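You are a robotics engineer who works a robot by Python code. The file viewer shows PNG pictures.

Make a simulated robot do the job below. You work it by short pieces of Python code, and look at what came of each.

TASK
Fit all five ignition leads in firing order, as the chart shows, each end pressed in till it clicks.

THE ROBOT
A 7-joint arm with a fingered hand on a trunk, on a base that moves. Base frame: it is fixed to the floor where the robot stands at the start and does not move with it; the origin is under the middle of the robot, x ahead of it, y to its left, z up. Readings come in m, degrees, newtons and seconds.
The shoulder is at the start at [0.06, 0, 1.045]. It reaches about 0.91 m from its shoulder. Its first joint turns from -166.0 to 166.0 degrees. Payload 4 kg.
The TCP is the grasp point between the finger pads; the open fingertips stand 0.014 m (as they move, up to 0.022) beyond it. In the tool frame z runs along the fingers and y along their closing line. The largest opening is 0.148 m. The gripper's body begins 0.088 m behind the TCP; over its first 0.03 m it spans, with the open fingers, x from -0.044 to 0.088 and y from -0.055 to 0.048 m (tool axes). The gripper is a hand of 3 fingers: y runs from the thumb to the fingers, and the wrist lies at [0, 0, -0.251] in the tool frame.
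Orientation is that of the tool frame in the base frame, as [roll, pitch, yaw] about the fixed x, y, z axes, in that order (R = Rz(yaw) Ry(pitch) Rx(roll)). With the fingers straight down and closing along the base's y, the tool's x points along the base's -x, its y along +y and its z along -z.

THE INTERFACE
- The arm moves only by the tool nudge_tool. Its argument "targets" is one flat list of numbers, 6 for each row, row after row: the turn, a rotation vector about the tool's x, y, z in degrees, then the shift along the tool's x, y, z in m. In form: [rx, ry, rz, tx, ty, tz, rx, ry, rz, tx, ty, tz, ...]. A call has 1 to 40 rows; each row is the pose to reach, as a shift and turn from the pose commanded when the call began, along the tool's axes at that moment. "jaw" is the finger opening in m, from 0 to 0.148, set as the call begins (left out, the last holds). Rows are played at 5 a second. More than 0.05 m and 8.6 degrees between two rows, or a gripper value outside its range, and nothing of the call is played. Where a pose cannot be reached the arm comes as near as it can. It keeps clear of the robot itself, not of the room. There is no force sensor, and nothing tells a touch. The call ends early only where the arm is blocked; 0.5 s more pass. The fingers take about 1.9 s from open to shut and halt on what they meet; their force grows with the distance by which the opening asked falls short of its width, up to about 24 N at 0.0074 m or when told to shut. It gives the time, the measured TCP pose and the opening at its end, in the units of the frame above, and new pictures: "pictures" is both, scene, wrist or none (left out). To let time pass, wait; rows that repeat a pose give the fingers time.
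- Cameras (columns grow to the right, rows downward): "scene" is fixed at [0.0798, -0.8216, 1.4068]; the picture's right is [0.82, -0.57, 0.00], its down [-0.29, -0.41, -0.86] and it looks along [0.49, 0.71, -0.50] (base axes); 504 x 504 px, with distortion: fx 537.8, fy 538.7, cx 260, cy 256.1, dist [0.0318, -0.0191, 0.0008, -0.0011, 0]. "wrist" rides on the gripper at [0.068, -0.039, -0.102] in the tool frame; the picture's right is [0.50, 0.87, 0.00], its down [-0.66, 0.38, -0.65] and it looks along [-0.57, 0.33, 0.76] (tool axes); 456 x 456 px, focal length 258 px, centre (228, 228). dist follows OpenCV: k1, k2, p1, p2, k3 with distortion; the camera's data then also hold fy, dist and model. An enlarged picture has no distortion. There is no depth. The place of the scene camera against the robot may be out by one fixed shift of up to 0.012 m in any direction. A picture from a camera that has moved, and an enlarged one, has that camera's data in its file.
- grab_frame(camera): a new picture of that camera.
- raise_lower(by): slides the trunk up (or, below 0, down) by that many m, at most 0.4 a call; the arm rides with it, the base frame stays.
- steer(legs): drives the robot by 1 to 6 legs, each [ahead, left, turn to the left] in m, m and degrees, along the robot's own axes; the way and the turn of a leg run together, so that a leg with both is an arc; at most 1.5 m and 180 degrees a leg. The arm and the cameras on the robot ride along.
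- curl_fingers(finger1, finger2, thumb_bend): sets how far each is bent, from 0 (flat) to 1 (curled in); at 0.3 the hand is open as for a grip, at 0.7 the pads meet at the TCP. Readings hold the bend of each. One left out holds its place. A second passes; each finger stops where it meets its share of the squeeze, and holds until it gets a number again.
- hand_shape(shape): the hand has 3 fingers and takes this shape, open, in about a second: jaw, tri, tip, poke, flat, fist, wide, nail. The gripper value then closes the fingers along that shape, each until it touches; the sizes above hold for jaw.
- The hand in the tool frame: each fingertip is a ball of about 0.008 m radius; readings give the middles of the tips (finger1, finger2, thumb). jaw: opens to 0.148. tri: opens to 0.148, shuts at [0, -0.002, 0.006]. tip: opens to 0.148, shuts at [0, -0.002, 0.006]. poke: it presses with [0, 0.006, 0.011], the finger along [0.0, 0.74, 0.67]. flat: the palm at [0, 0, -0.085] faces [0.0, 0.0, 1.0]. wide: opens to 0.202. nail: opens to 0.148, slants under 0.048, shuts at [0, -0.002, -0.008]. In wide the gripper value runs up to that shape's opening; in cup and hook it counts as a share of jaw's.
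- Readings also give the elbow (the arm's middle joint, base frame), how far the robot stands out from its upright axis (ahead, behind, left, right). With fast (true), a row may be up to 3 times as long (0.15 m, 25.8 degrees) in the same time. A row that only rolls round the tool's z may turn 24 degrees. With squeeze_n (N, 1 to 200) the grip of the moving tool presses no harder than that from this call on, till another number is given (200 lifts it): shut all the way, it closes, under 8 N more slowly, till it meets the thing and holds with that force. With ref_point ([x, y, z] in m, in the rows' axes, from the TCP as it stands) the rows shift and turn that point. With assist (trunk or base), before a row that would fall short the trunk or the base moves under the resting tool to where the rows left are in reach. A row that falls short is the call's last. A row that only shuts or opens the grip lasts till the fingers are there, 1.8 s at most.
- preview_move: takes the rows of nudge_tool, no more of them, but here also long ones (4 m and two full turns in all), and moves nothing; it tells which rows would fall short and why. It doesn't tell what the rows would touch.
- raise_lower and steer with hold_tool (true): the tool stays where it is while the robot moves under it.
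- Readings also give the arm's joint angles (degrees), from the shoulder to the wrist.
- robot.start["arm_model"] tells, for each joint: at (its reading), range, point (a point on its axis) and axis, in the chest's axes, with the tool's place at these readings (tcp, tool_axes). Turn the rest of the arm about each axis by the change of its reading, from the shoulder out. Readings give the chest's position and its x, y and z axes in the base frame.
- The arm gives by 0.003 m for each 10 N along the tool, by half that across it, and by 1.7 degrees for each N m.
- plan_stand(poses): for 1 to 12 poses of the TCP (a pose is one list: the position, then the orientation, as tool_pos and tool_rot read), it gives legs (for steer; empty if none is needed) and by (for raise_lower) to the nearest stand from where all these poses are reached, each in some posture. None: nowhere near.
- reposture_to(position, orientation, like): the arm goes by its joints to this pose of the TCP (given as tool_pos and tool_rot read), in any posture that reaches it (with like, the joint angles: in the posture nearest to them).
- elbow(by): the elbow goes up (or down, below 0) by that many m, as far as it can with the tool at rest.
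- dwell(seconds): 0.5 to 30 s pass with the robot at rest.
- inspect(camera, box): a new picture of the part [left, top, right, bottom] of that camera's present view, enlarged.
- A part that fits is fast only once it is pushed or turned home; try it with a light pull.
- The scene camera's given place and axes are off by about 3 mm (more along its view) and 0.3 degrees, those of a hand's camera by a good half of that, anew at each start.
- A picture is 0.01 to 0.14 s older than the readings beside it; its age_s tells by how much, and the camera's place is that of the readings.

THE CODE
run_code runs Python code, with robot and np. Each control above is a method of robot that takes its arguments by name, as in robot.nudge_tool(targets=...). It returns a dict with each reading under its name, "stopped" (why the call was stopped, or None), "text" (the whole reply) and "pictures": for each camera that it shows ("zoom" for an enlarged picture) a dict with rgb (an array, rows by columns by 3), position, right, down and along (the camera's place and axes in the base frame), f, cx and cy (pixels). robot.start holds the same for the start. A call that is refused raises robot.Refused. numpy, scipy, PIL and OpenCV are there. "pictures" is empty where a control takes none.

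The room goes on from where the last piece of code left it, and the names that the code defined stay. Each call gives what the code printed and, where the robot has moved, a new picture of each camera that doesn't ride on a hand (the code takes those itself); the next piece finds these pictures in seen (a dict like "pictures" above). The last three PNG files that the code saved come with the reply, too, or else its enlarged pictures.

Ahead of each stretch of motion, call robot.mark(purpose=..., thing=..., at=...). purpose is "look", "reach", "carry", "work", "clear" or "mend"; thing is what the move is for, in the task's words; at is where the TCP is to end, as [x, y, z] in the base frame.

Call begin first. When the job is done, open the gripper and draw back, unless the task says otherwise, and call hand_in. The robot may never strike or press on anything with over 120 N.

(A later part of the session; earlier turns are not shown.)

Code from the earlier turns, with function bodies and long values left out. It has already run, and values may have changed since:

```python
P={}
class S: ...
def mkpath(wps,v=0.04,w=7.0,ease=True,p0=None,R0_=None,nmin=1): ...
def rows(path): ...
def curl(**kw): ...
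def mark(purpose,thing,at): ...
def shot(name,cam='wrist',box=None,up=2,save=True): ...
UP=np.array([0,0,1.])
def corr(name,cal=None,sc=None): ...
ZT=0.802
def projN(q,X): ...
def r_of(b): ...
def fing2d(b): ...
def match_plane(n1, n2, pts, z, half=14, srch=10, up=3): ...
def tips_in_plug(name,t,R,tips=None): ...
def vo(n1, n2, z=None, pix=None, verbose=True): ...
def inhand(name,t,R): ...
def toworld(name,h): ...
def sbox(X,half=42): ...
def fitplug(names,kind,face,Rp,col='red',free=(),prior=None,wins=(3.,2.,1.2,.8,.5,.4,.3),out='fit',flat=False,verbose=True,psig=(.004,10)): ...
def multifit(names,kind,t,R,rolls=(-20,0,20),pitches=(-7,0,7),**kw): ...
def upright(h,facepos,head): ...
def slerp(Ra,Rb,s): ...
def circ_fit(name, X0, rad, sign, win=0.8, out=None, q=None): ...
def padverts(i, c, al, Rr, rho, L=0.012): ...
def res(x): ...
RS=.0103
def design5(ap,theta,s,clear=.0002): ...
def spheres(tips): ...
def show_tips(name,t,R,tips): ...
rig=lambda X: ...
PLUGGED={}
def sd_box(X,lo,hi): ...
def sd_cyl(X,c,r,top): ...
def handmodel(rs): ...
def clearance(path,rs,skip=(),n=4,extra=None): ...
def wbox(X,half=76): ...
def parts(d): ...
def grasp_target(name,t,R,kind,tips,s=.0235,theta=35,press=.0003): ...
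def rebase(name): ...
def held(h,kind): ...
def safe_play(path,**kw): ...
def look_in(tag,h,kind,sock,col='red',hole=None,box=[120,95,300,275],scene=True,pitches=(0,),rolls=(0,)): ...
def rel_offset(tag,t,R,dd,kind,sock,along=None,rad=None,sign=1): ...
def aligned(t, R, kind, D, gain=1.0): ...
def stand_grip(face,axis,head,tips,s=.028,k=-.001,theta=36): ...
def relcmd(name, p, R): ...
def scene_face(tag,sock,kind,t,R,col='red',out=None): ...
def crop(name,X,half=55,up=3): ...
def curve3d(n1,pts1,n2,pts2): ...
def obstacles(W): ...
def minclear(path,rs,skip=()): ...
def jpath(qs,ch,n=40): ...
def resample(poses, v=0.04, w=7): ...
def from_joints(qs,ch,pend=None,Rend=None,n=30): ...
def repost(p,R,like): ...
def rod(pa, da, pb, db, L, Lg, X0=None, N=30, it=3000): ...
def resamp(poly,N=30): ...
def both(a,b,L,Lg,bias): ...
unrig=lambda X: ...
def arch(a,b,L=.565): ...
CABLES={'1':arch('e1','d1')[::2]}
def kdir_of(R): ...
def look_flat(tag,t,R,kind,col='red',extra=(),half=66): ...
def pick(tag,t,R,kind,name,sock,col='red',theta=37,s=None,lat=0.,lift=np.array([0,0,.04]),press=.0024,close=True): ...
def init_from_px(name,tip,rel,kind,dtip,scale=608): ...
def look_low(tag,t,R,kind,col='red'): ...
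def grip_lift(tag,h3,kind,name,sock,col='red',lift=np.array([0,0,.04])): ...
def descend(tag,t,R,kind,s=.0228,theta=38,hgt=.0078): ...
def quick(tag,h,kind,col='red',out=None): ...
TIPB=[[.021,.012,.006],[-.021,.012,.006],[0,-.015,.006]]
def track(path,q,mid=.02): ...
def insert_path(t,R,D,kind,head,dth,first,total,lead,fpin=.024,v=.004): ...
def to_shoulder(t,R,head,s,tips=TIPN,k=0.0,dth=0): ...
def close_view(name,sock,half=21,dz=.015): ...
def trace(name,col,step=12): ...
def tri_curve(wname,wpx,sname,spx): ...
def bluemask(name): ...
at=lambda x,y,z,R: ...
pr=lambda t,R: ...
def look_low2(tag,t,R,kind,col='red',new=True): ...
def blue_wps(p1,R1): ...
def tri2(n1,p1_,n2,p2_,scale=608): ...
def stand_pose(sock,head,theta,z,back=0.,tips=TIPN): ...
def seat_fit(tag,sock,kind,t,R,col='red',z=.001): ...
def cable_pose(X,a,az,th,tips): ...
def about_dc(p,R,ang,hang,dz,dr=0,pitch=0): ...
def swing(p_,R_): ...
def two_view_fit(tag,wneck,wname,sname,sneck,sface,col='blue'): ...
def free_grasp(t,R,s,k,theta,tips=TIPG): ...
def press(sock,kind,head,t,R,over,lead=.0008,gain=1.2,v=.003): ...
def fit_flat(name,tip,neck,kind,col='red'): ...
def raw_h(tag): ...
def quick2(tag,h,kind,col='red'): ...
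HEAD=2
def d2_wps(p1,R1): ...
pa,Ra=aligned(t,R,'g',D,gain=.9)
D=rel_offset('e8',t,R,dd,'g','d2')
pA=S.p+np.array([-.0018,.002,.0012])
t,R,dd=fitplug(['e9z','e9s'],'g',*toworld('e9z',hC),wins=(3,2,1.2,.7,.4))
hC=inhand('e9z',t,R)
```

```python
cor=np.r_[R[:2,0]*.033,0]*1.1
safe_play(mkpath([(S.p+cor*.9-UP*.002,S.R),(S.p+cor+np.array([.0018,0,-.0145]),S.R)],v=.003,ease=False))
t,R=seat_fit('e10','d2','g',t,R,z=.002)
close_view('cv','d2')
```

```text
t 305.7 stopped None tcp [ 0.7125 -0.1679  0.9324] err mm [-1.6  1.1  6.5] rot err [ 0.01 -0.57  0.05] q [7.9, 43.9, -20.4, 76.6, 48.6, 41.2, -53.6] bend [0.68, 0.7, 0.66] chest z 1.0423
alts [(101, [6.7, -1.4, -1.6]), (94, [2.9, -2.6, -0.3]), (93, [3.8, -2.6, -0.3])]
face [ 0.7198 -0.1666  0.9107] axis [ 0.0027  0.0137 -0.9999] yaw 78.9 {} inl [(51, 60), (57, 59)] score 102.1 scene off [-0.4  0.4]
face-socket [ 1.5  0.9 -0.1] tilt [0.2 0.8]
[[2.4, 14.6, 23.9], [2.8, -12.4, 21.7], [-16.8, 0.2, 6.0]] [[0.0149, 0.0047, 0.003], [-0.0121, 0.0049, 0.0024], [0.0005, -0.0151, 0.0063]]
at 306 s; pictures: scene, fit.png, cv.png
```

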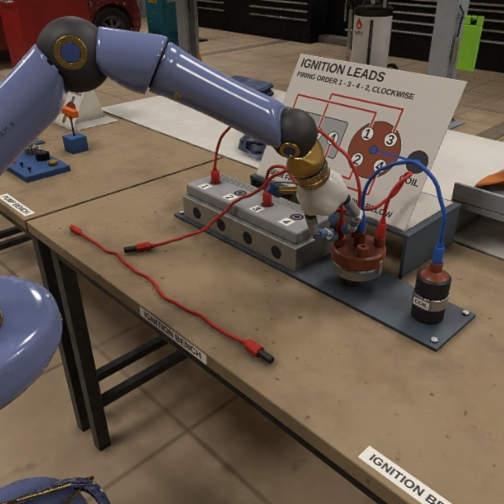

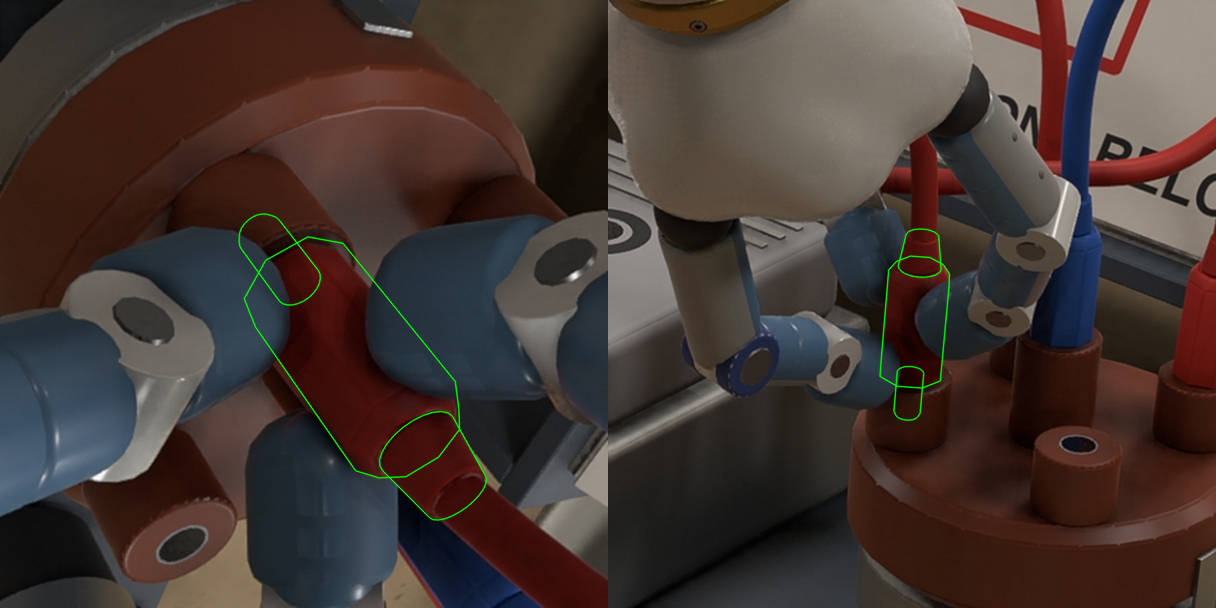

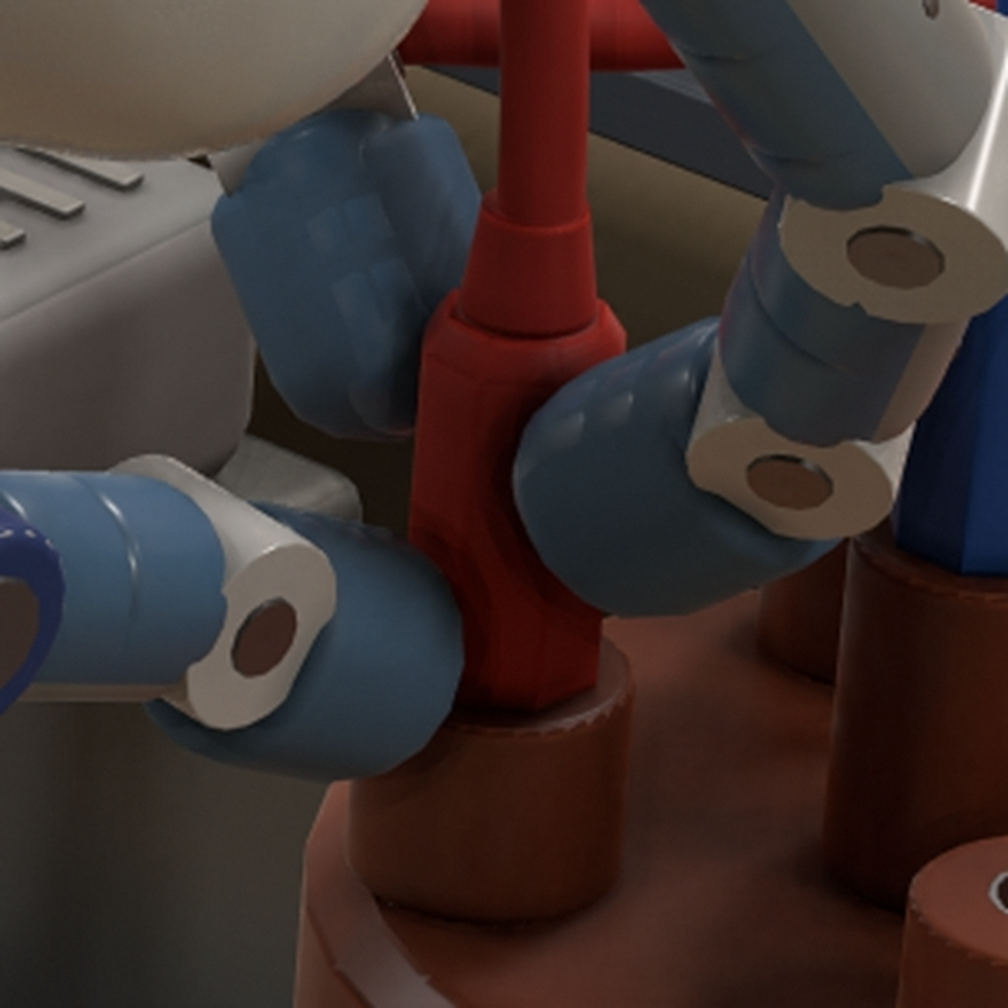

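```python
tt=np.r_[P['d2'][:2],t[2]]
scene_face('e11s','d2','g',tt,R)
safe_play([(S.p+np.array([.0004,0,-.0022]),S.R)]*2)
scene_face('e12s','d2','g',tt,R)
mark('work','lead 2, brass end: light pull',S.p+UP*.012)
safe_play(mkpath([(S.p+np.array([-.0025,0,.012]),S.R)],v=.005,ease=False))
scene_face('e13s','d2','g',tt,R);print(S.last['fingertips'])
close_view('cv','d2');shot('sb',cam='scene',box=[230,325,290,385]);shot('sc',cam='scene')
```

```text
e11s scene face height mm -0.06 score 49
t 306.3 stopped None tcp [ 0.7127 -0.1682  0.9319] err mm [-1.8  0.8  8.2] rot err [ 0.02 -0.67  0.24] q [8.0, 44.0, -20.3, 76.6, 48.7, 41.0, -53.8] bend [0.68, 0.7, 0.66] chest z 1.0423
e12s scene face height mm -0.52 score 49
t 307.2 stopped None tcp [ 0.7116 -0.169   0.9339] err mm [-0.4  0.  -1.8] rot err [ 0.18 -0.06 -0.01] q [7.7, 43.6, -20.8, 76.3, 47.8, 42.0, -52.8] bend [0.68, 0.69, 0.66] chest z 1.0413
e13s scene face height mm -1.20 score 44
[[0.0136, 0.0046, 0.0029], [-0.0116, 0.0037, 0.0016], [0.0005, -0.0151, 0.0063]]
at 307 s; pictures: scene, cv.png, sb.png, sc.png
```

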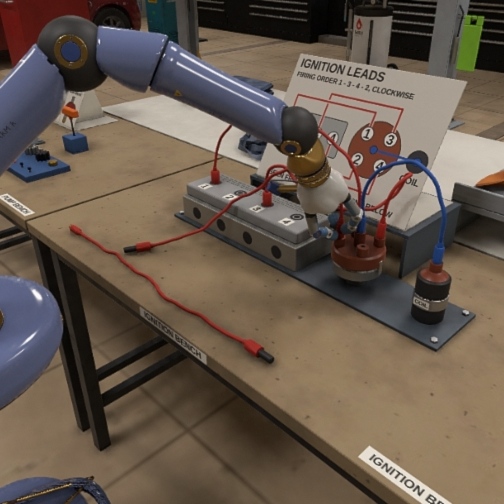

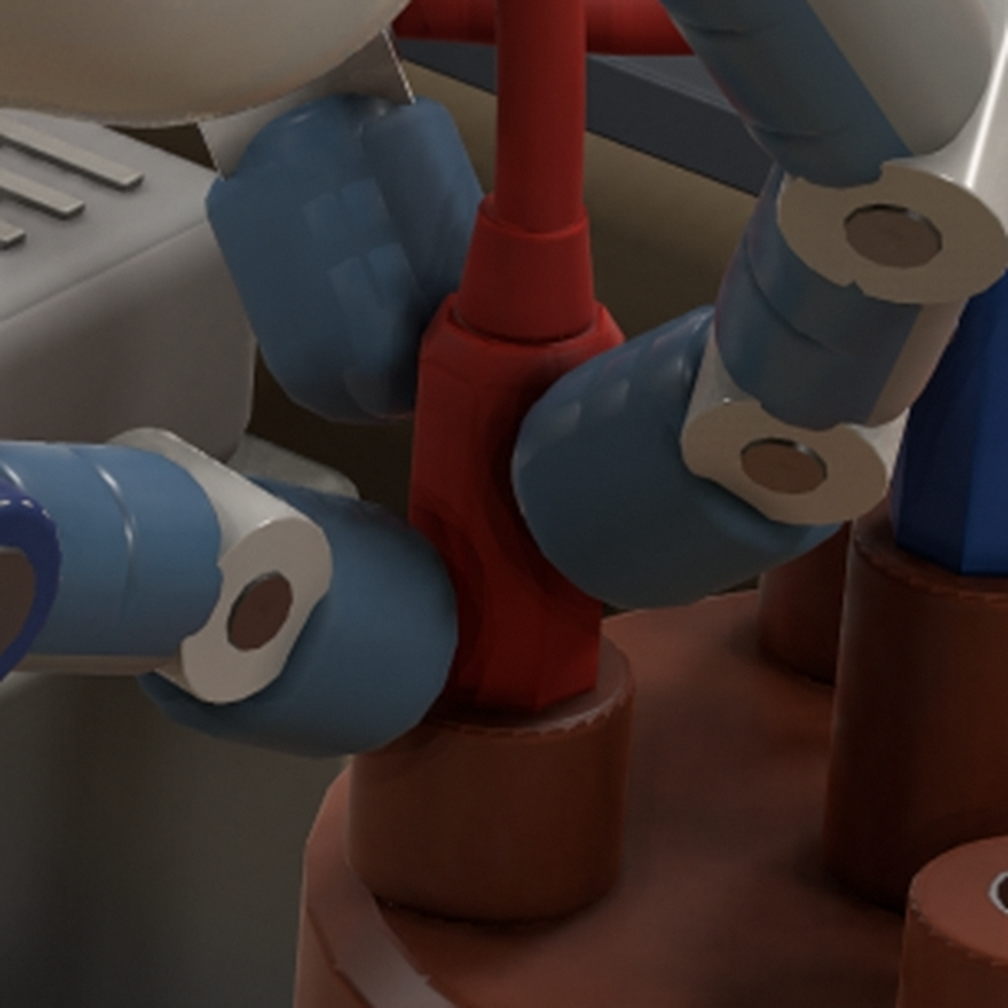

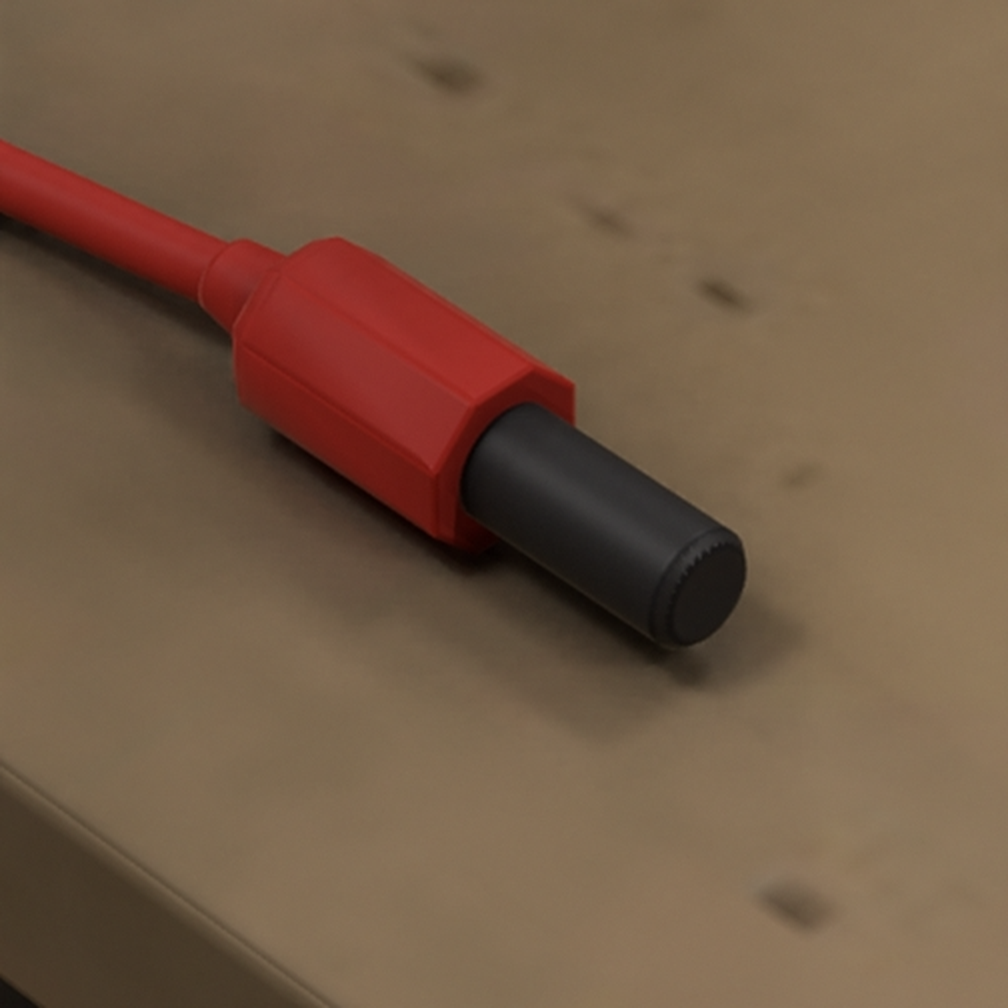

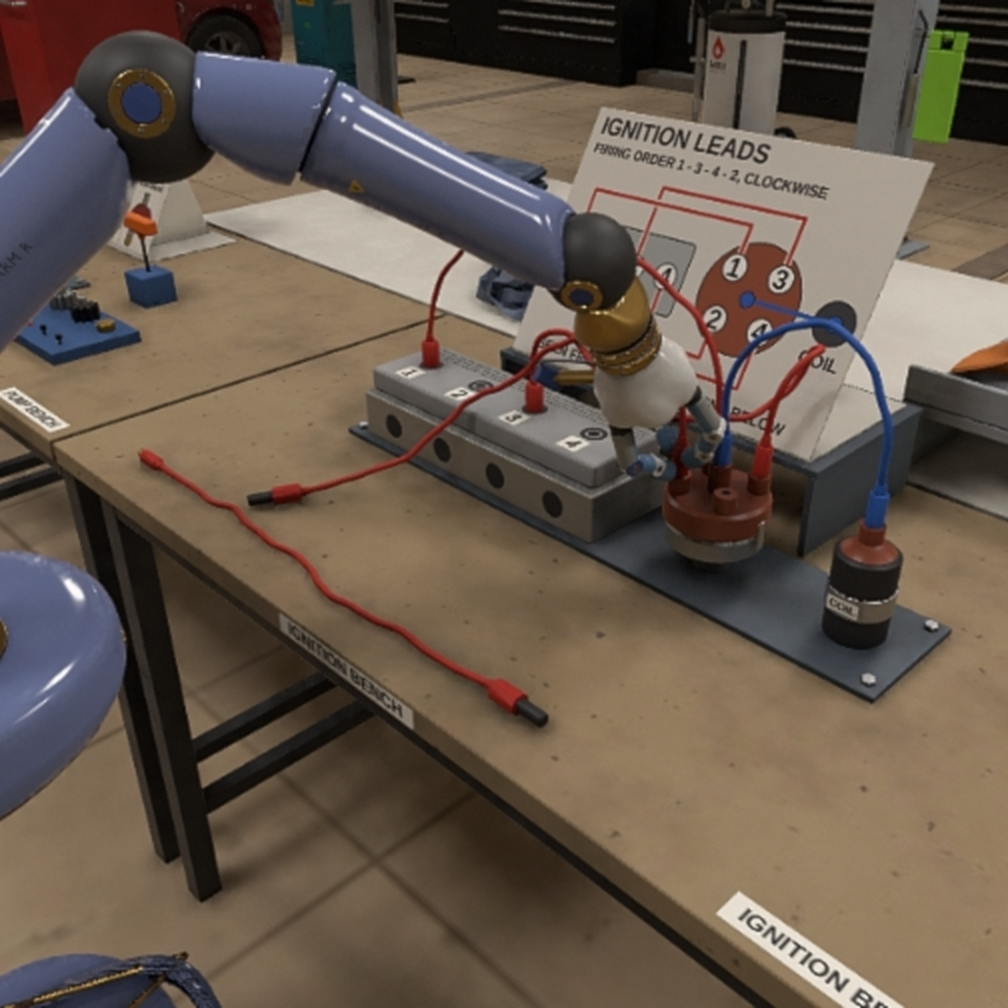

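```python
PLUGGED['d2']='g'
tA,RA,dd=fit_flat('sb',(705,590),(228,287),'b')
shot('sb2',cam='scene',box=[112,222,168,278])
```

```text
alts [(140, [-2.3, -1.0, -2.5]), (139, [-2.3, -1.0, -2.4]), (136, [-7.1, -0.9, -2.5])]
face [ 0.4707 -0.2577  0.8102] axis [ 0.1523 -0.9882  0.0183] yaw -81.2 {} inl [(143, 164)] score 139.8 scene off [0. 0.]
at 307 s; pictures: fit.png, sb2.png
```

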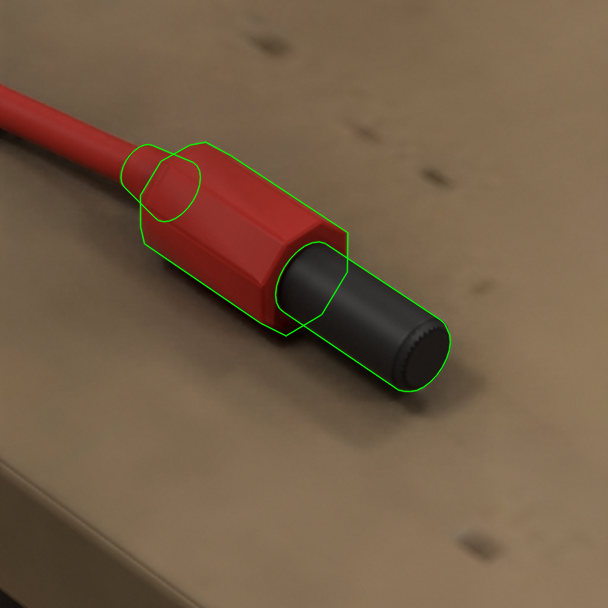

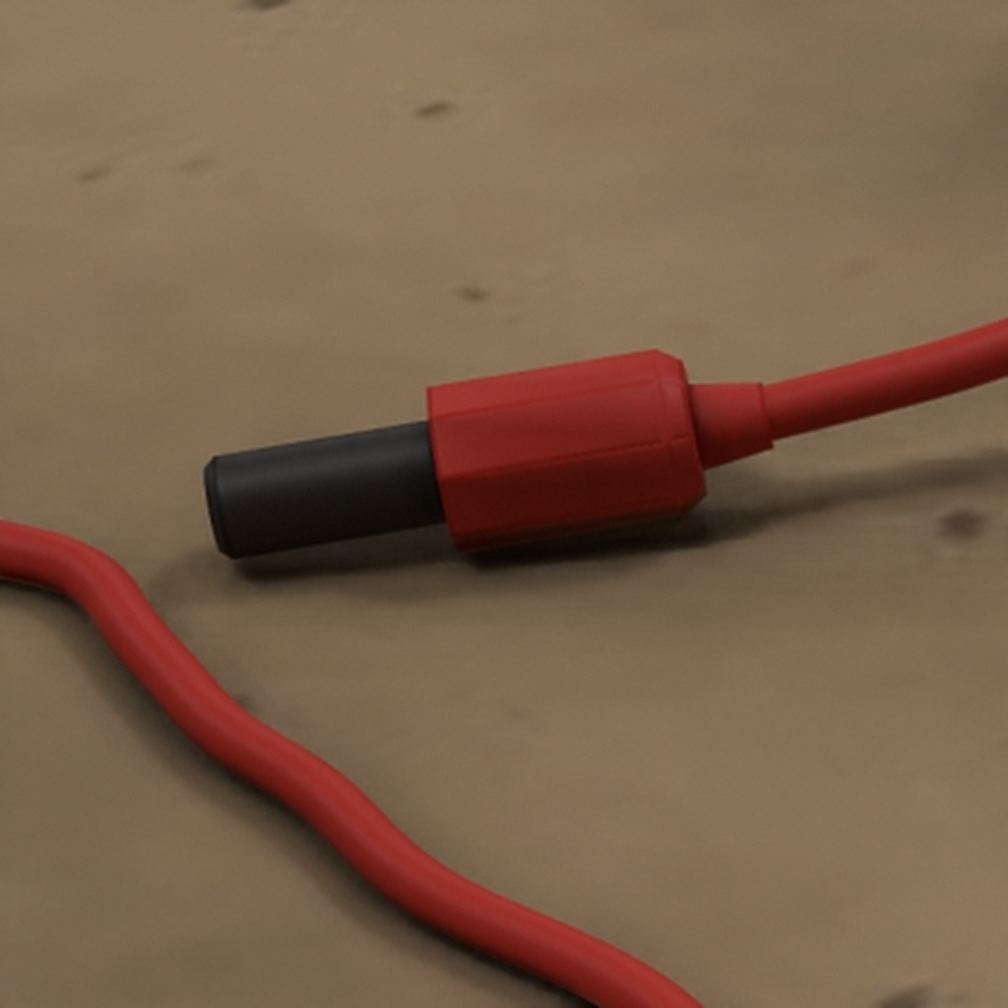

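```python
tK,RK,dd=fit_flat('sb2',(215,507),(768,415),'b');print('roll',np.degrees(np.arcsin(RK[2,1])))
qn=np.array(S.last['joint angles'])
for th in (42,50,58):
    pg,Rg=grasp_target(None,tK,RK,'b',TIPB,s=.023,theta=th,press=RS-.0085)
    wps=[(S.p+np.array([-.06,-.005,.02]),S.R),(np.array([.54,-.06,.96]),slerp(S.R,Rg,.45)),(pg+UP*.06,slerp(S.R,Rg,.95)),(pg,Rg)]
    path=mkpath(wps,v=.035,w=8)
    print(th,len(path),robot.preview_move(targets=rows(path))['text'][:330]);print(np.round(track(path,qn,mid=.1)[::-5][::-1]));clearance(path[3:],[.023,.023,.015],n=4)
```

```text
alts [(177, [-0.7, -2.2, 4.4]), (175, [13.2, -1.9, 5.1]), (170, [-1.0, 4.8, -8.4])]
face [0.4465 0.188  0.81  ] axis [-0.9813  0.1885  0.0387] yaw 169.1 {} inl [(187, 194)] score 176.0 scene off [0. 0.]
roll -0.6053005358453749
42 19 every row is in reach
fingertips at the last pose, as now bent (base frame): [[0.468, 0.199, 0.818], [0.464, 0.173, 0.819], [0.45, 0.188, 0.831]]
[[  2.  32. -27.  90.  36.  49. -45.   0.]
 [-14.  33. -27.  86.  18.  76. -13.   0.]
 [-18.  43. -11.  78.  18.  90.  11.   0.]
 [ -9.  67.  12.  59.  10.  98.  26.   0.]]
clearance [('bench', np.float64(-0.8), 'f1.0', 15), ('cable 1', np.float64(3.7), 'wrist', 13), ('cover', np.float64(23.3), 'wrist', 15), ('lead e1', np.float64(37.6), 'wrist', 15)]
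50 19 every row is in reach
fingertips at the last pose, as now bent (base frame): [[0.467, 0.199, 0.818], [0.462, 0.174, 0.819], [0.448, 0.189, 0.828]]
[[  2.  31. -26.  92.  36.  48. -45.   0.]
 [-16.  30. -29.  91.  19.  71. -13.   0.]
 [-23.  38. -16.  84.  19.  82.   9.   0.]
 [-14.  59.   2.  70.  15.  88.  21.   0.]]
clearance [('bench', np.float64(-0.9), 'f1.0', 15), ('cable 1', np.float64(22.6), 'wrist', 14), ('cover', np.float64(46.2), 'wrist', 15), ('lead e1', np.float64(56.1), 'wrist', 15)]
58 18 every row is in reach
fingertips at the last pose, as now bent (base frame): [[0.466, 0.199, 0.817], [0.461, 0.174, 0.818], [0.445, 0.189, 0.825]]
[[  6.  32. -23.  92.  43.  43. -53.   0.]
 [-17.  27. -31.  95.  20.  63. -16.   0.]
 [-28.  33. -22.  91.  19.  74.   7.   0.]
 [-21.  53.  -7.  79.  20.  79.  17.   0.]]
clearance [('bench', np.float64(-1.1), 'f1.0', 14), ('cable 1', np.float64(45.9), 'wrist', 14), ('cover', np.float64(68.4), 'wrist', 14), ('block', np.float64(72.7), 'palm', 14)]
at 307 s; pictures: scene, fit.png
```

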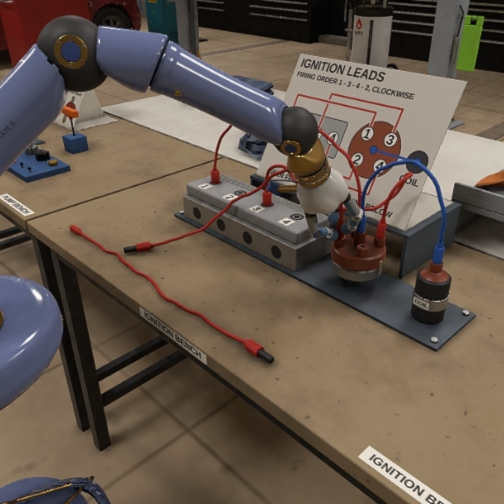

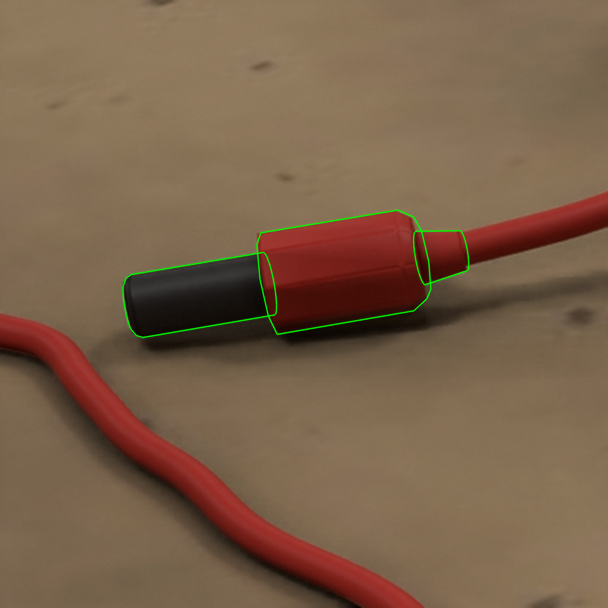

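```python
CABLES['2']=np.array([P['d2']+UP*.04,P['d2']+np.array([0,.012,.09]),[.71,-.10,1.035],[.69,-.03,1.025],[.66,.04,.98],[.62,.10,.91],[.56,.15,.84],tK-RK[:,0]*.06])
print(np.round(projN(corr('sc'),CABLES['2'])*2))
pg,Rg=grasp_target(None,tK,RK,'b',TIPB,s=.023,theta=47,press=RS-.0085)
wps=[(S.p+np.array([-.016,0,.005]),S.R),(S.p+np.array([-.07,-.003,.02]),S.R),(np.array([.51,-.06,.95]),slerp(S.R,Rg,.4)),(np.array([.455,.11,.915]),slerp(S.R,Rg,.8)),(pg+UP*.05,slerp(S.R,Rg,.98)),(pg+UP*.03,Rg)]
path=mkpath(wps,v=.035,w=8)
print(len(path),robot.preview_move(targets=rows(path+[(pg,Rg)]))['text'][:100]);clearance(path[2:],[.023,.023,.017],n=5)
mark('clear','lead 2, brass end',wps[1][0])
curl(finger1=.625,finger2=.628,thumb_bend=.65)
mark('reach','lead 2, black boot',pg)
safe_play(path)
print(S.last['fingertips'])
shot('sb2',cam='scene',box=[112,222,168,278],save=False)
tK,RK=look_flat('f1',tK,RK,'b')
```

```text
[[682. 435.]
 [677. 382.]
 [633. 330.]
 [571. 323.]
 [506. 351.]
 [445. 403.]
 [379. 458.]
 [327. 487.]]
18 every row is in reach
fingertips at the last pose, as now bent (base frame): [[0.468, 0.199, 0.818],
clearance [('cable 1', np.float64(10.5), 'wrist', 15), ('bench', np.float64(29.1), 'f1.0', 15), ('cable 2', np.float64(39.2), 'f2.0', 15), ('plug d2', np.float64(57.2), 'f2.0', 0), ('cover', np.float64(57.7), 'palm', 15)]
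t 308.4 stopped None tcp [ 0.712  -0.1676  0.9366] err mm [-0.   1.4  0.9] rot err [-0.02 -0.07  0.09] q [7.8, 43.5, -20.8, 76.3, 47.8, 42.0, -52.8] bend [0.62, 0.62, 0.65] chest z 1.0416
tips [[0.0202, 0.011, 0.0061], [-0.0208, 0.0109, 0.0068], [-0.0002, -0.0169, 0.0059]] opening 0.0197
t 312.4 stopped None tcp [0.4629 0.1833 0.8521] err mm [-1.7 -1.2 -0.6] rot err [0.14 0.18 0.17] q [-25.3, 59.6, -19.6, 67.0, 30.4, 98.8, 12.1] bend [0.62, 0.62, 0.65] chest z 1.0437
[[0.0202, 0.011, 0.0061], [-0.0208, 0.0109, 0.0068], [-0.0002, -0.0169, 0.0059]]
alts [(133, [1.0, 6.2, -11.3]), (133, [0.9, 6.2, -11.3]), (119, [20.2, 4.3, -12.2])]
face [0.4447 0.1863 0.8083] axis [-0.9236  0.3773 -0.0684] yaw 157.8 {} inl [(149, 152)] score 133.2 scene off [0. 0.]
roll 0.3
pad centres in plug frame mm [[-17.0, -25.8, 30.6], [-25.2, 16.2, 29.8], [1.3, -0.4, 52.4]]
at 312 s; pictures: scene, fit.png
```

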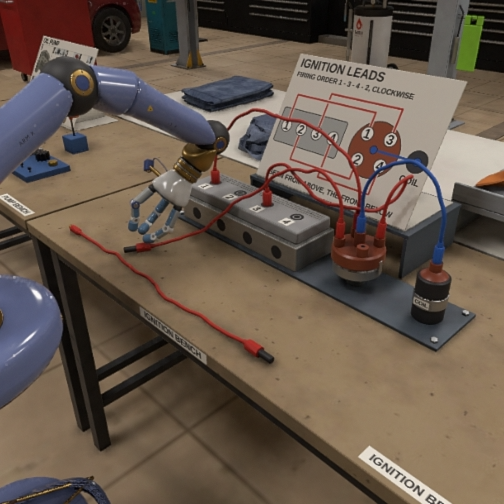

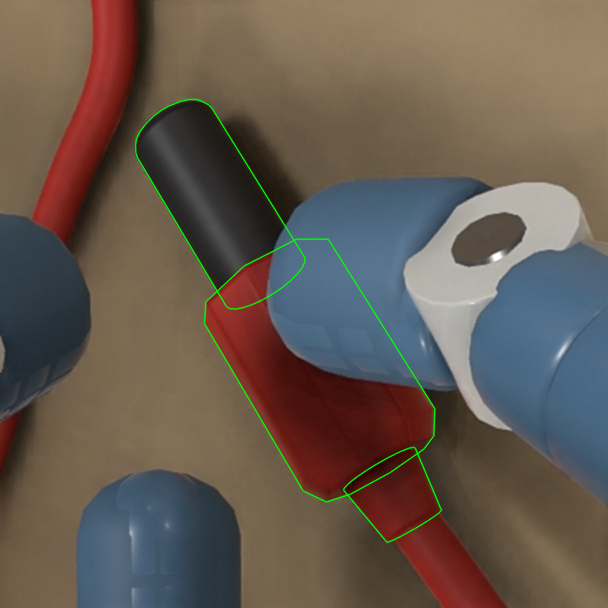

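```python
tK,RK,dd=multifit(['f1z','sb2'],'b',tK,RK,rolls=(0,),pitches=(0,3),wins=(3,2,1.2,.8,.5,.3),out='f1')
print((tK-RK[:,0]*.022)[2]-ZT)
assert dd['score']>220
descend('f1',tK,RK,'b',s=.0235,theta=47,hgt=.0088)
tK,RK,hK,T=look_low2('f2',tK,RK,'b');raw_h('f2')
```

```text
alts [(266, [-2.1, -0.5, -0.3]), (265, [-2.3, -0.5, -0.4])]
face [0.445  0.1865 0.8088] axis [-0.9217  0.3832 -0.0594] yaw 157.4 {} inl [(138, 153), (148, 183)] score 264.9 scene off [ 0.4 -2.1]
0.009792077353765527
t 314.0 stopped None tcp [0.4647 0.182  0.8247] err mm [-0.8  2.   1.4] rot err [ 0.19  0.26 -0.03] q [-23.9, 60.0, -21.5, 72.4, 37.3, 93.1, 15.8] bend [0.62, 0.62, 0.65] chest z 1.0414
[134, 133, 133, 133, 133, 133, 133, 133, 133, 133, 133, 133]
face [0.4445 0.188  0.8098] axis [-0.9253  0.371  -0.0784] yaw 158.2 {} inl [(137, 146)] score 132.8 scene off [0. 0.]
pad centres in plug frame mm [[-25.4, -22.3, -0.3], [-24.4, 20.5, -0.2], [-3.9, -1.8, 23.5]]
pad heights over bench [11.4833 10.8713] plug centre 10.652880477827198 roll -0.9
raw tip heights [13.07 12.68] [[0.0202, 0.011, 0.0061], [-0.0208, 0.0109, 0.0068], [-0.0002, -0.0169, 0.0059]]
at 314 s; pictures: scene, f1.png, fit.png
```

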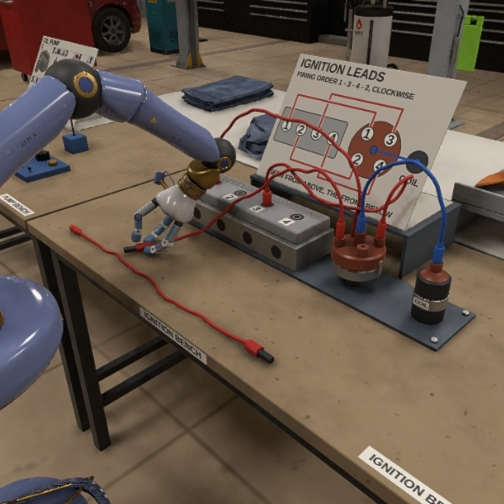

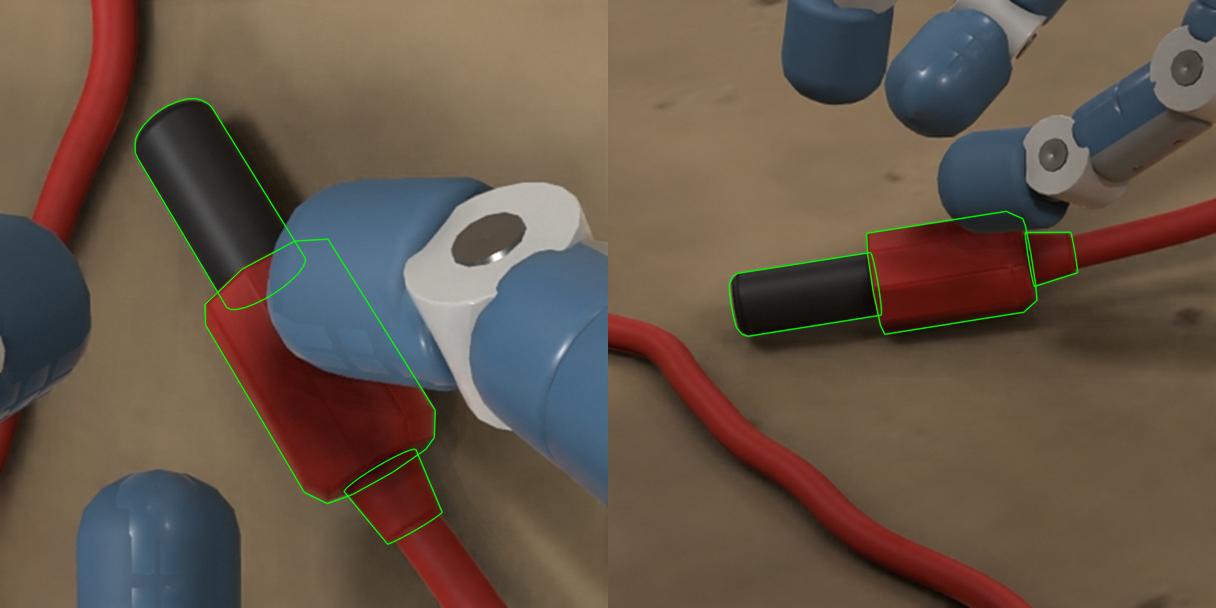

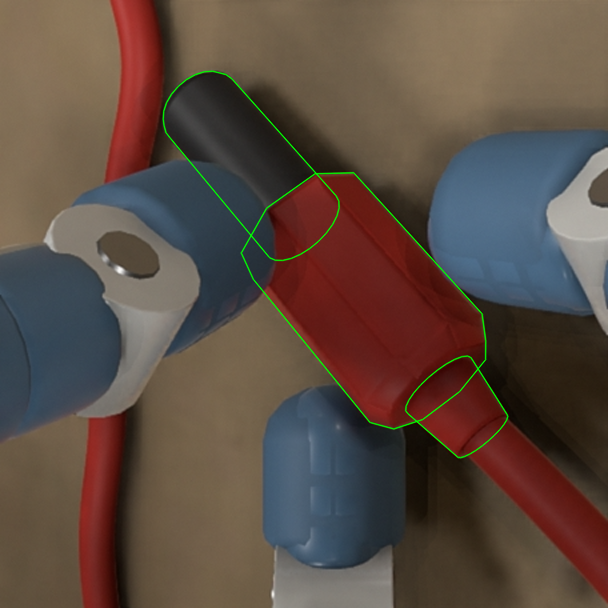

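```python
safe_play([(S.p-UP*.0018+RK[:,0]*.002+RK[:,1]*.0006,S.R)]*2);print(S.last['fingertips'])
curl(finger1=.9,finger2=.9)
hK,T,sc=quick2('f3z',(hK[0]-hK[1][:,0]*.002+hK[1][:,2]*.001,hK[1]),'b')
qn=np.array(S.last['joint angles'])
def e2_wps(p1,R1): return [(np.array([.50,.165,.91]),slerp(S.R,R1,.25)),(np.array([.59,.145,.985]),slerp(S.R,R1,.75)),(p1+np.array([-.035,0,.018]),R1),(p1,R1)]
for HEAD in (5,-8):
    p1,R1=upright(hK,P['e2']+UP*(.0286+.008),HEAD)
    path=mkpath([(S.p+UP*.03,S.R)]+e2_wps(p1,R1),v=.03,w=8)
    print(len(path),robot.preview_move(targets=rows(path))['text'][:100]);print(np.round(track(path,qn)[::3]));clearance(path[1:]+[(p1-UP*.03,R1)],[.018,.018,.017],extra=held(hK,'b'),n=6,skip=('cable 2','cover'))
```

```text
t 314.6 stopped None tcp [0.463  0.1802 0.8236] err mm [-0.5  0.1  2.3] rot err [ 0.19  0.26 -0.03] q [-24.0, 59.9, -21.5, 73.1, 37.3, 92.6, 15.5] bend [0.62, 0.62, 0.65] chest z 1.0414
[[0.0202, 0.011, 0.0061], [-0.0208, 0.0109, 0.0068], [-0.0002, -0.0169, 0.0059]]
t 315.7 stopped None tcp [0.4632 0.1802 0.8236] err mm [-0.3  0.1  2.3] rot err [ 0.19  0.26 -0.03] q [-24.0, 59.9, -21.5, 73.1, 37.3, 92.6, 15.5] bend [0.66, 0.67, 0.65] chest z 1.0414
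tips [[0.0146, 0.0051, 0.0042], [-0.0144, 0.0052, 0.004], [-0.0002, -0.0169, 0.0059]] opening 0.0124
f3z score 108 pads [[-23.2, -13.9, -3.3], [-22.8, 14.9, -3.1], [-4.7, 0.2, 17.7]] theta 37.4
15 every row is in reach
fingertips at the last pose, as now bent (base frame): [[0.691, 0.158, 0.956],
[[-23.  58. -20.  73.  36.  93.  17.   0.]
 [-26.  44. -22.  80.  28.  83.  15.   0.]
 [-32.  32. -25.  86.  21.  67.  11.   0.]
 [-37.  26. -27.  94.  15.  44.   8.   0.]
 [-35.  29. -24.  99.  15.  18.   1.   0.]]
clearance [('block', np.float64(9.6), 'held', 14), ('cable 1', np.float64(14.3), 'f1.2', 13), ('lead e1', np.float64(35.5), 'f1.2', 14), ('cable 3', np.float64(35.8), 'f2.2', 14), ('lead e3', np.float64(36.3), 'f2.2', 14), ('bench', np.float64(39.0), 'held', 0)]
15 every row is in reach
fingertips at the last pose, as now bent (base frame): [[0.694, 0.158, 0.956],
[[-23.  58. -20.  73.  36.  93.  17.   0.]
 [-27.  44. -22.  80.  28.  83.  18.   0.]
 [-34.  33. -27.  85.  20.  68.  19.   0.]
 [-42.  27. -32.  92.  11.  46.  22.   0.]
 [-46.  33. -36.  96.   5.  22.  26.   0.]]
clearance [('cable 1', np.float64(7.4), 'f1.2', 13), ('block', np.float64(9.6), 'held', 14), ('lead e1', np.float64(34.1), 'f1.2', 14), ('bench', np.float64(38.5), 'held', 0), ('plug e3', np.float64(40.9), 'f2.0', 14), ('plug e1', np.float64(42.4), 'f1.1', 14)]
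at 316 s; pictures: scene, fit.png
```

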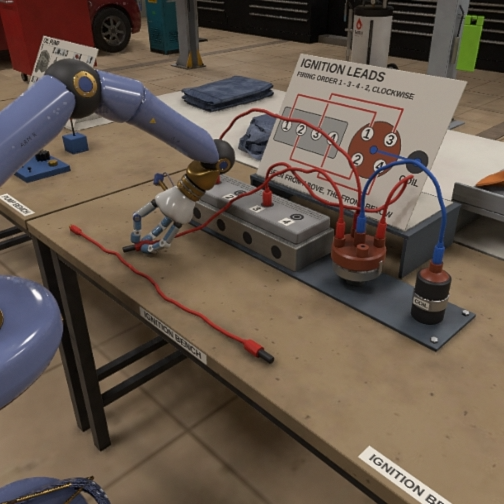

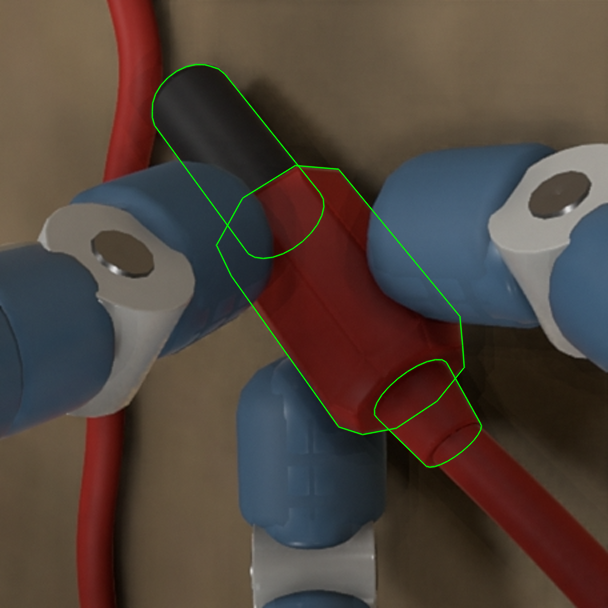

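```python
HEAD=5;p1,R1=upright(hK,P['e2']+UP*(.0286+.008),HEAD)
path=mkpath([(S.p+UP*.03,S.R)]+e2_wps(p1,R1),v=.03,w=8)
mark('carry','lead 2, black boot, to cylinder 2',p1)
safe_play(path[:2])
hK2,T2,sc=quick('f4z',hK,'b')
if sc>60 and abs(T2[:2,2].mean())<4.2 and T2[:2,0].mean()>-26:
    hK=hK2;p1,R1=upright(hK,P['e2']+UP*(.0286+.008),HEAD)
    safe_play(mkpath(e2_wps(p1,R1),v=.03,w=8));print(S.last['fingertips'])
    t,R,hK,dd=look_in('f5',hK,'b','e2',box=[120,95,300,275],pitches=(-6,0,6))
    D=rel_offset('f5',t,R,dd,'b','e2')
    print(np.round((spheres(S.last['fingertips'])-hK[0])@hK[1]*1000,1))
shot('sc',cam='scene')
```

```text
t 316.6 stopped None tcp [0.465  0.1802 0.8621] err mm [-0.1  0.8  0. ] rot err [0.34 0.24 0.11] q [-25.3, 53.8, -22.3, 75.8, 35.5, 92.5, 15.8] bend [0.66, 0.67, 0.64] chest z 1.0413
f4z score 116 pads [[-23.7, -14.9, -1.7], [-23.6, 13.9, -2.1], [-5.6, -0.1, 19.9]] theta 38.1 yaw -0.4
t 319.8 stopped None tcp [0.6853 0.1422 0.9582] err mm [ 0.2 -0.   2.5] rot err [-0.04  0.05  0.26] q [-33.4, 32.9, -25.0, 94.5, 20.7, 18.1, -5.4] bend [0.66, 0.67, 0.64] chest z 1.0414
[[0.0146, 0.0051, 0.0042], [-0.0144, 0.0052, 0.004], [0.0003, -0.0175, 0.0048]]
alts [(175, [-0.2, 0.2, -0.2]), (174, [0.0, 0.2, -0.2]), (174, [0.0, 0.2, -0.2])]
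face [0.6933 0.1425 0.9361] axis [ 0.0037  0.0042 -1.    ] yaw 48.7 {} inl [(106, 116), (79, 86)] score 167.6 scene off [-1.3 -0.7]
in hand [-0.  -7.9 22. ] [-0.0048 -0.6123  0.7906] slid [-0.3 -0.5  0.4] | tip-socket mm [ 0.6  0.2 11. ] face-socket [ 0.5  0.  39.5] tilt deg [0.2 0.2]
f5z socket [-0.4  0.1  0. ] 0.01482 77
f5s socket [-0.1  0.2  0. ] 0.01501 91
relative mm [-0.17  0.7  11.88] resid [0.31]
[[-23.3 -14.4  -2.4]
 [-23.3  14.4  -2.4]
 [ -5.4   0.1  19.5]]
at 320 s; pictures: scene, fit.png, sc.png
```

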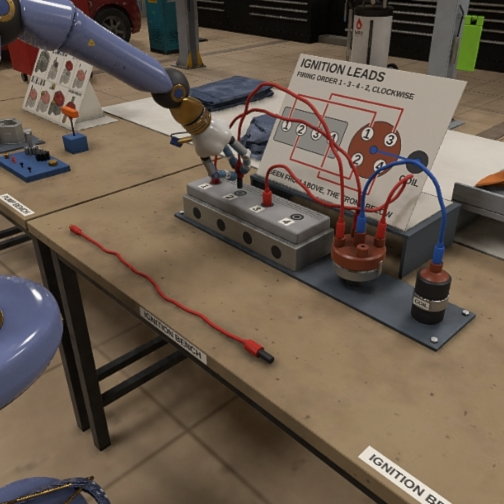

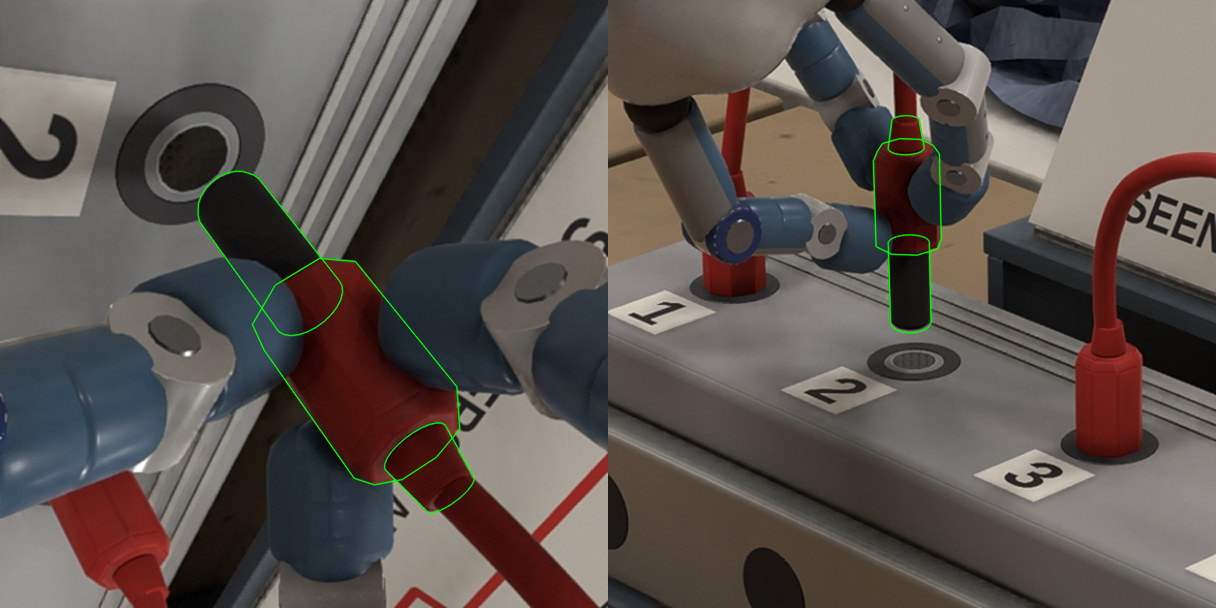

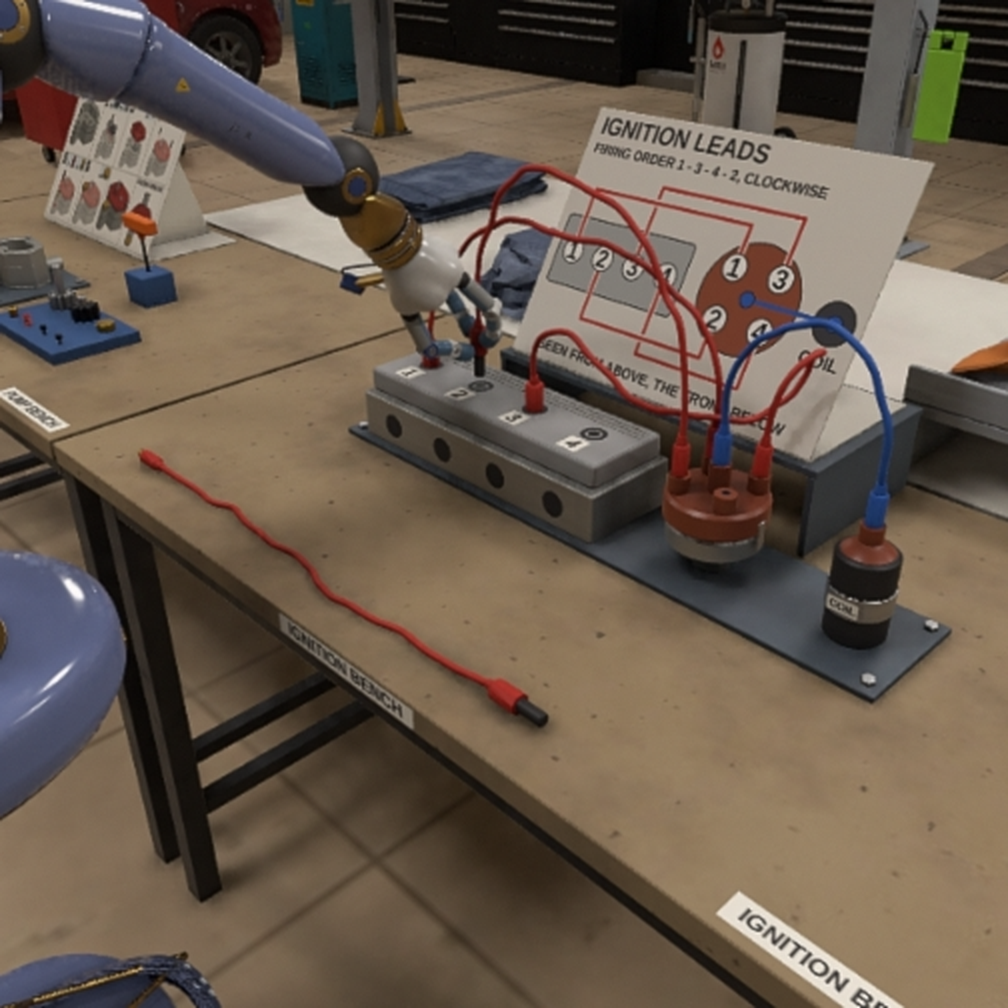

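```python
mark('work','lead 2, black boot, into cylinder 2',S.p-UP*.04)
Dm=np.array([0,.0005,.0115])
safe_play(insert_path(t,R,Dm,'b',HEAD,7,.006,.026,.001,v=.005))
t,R=seat_fit('f6','e2','b',t,R,z=.008)
```

```text
t 322.0 stopped None tcp [0.6849 0.1425 0.926 ] err mm [-0.9  0.5  6.8] rot err [ 0.1  -0.54 -0.04] q [-31.4, 37.8, -23.8, 89.4, 20.8, 24.9, -4.6] bend [0.66, 0.67, 0.65] chest z 1.0429
alts [(135, [0.6, 0.3, 1.4]), (135, [0.6, 0.3, 1.4]), (113, [-10.5, 0.3, 1.1])]
face [0.6931 0.1423 0.9049] axis [ 0.008  -0.0218 -0.9997] yaw -69.7 {} inl [(87, 91), (60, 69)] score 134.8 scene off [-0.6 -0.6]
face-socket [ 0.3 -0.1  8.4] tilt [ 0.5 -1.2]
[[0.7, 15.7, 30.1], [2.9, -14.9, 30.9], [-20.3, -0.7, 13.5]] [[0.0142, 0.0068, 0.0037], [-0.0151, 0.0072, 0.0027], [0.0008, -0.0164, 0.0061]]
at 322 s; pictures: scene, fit.png
```

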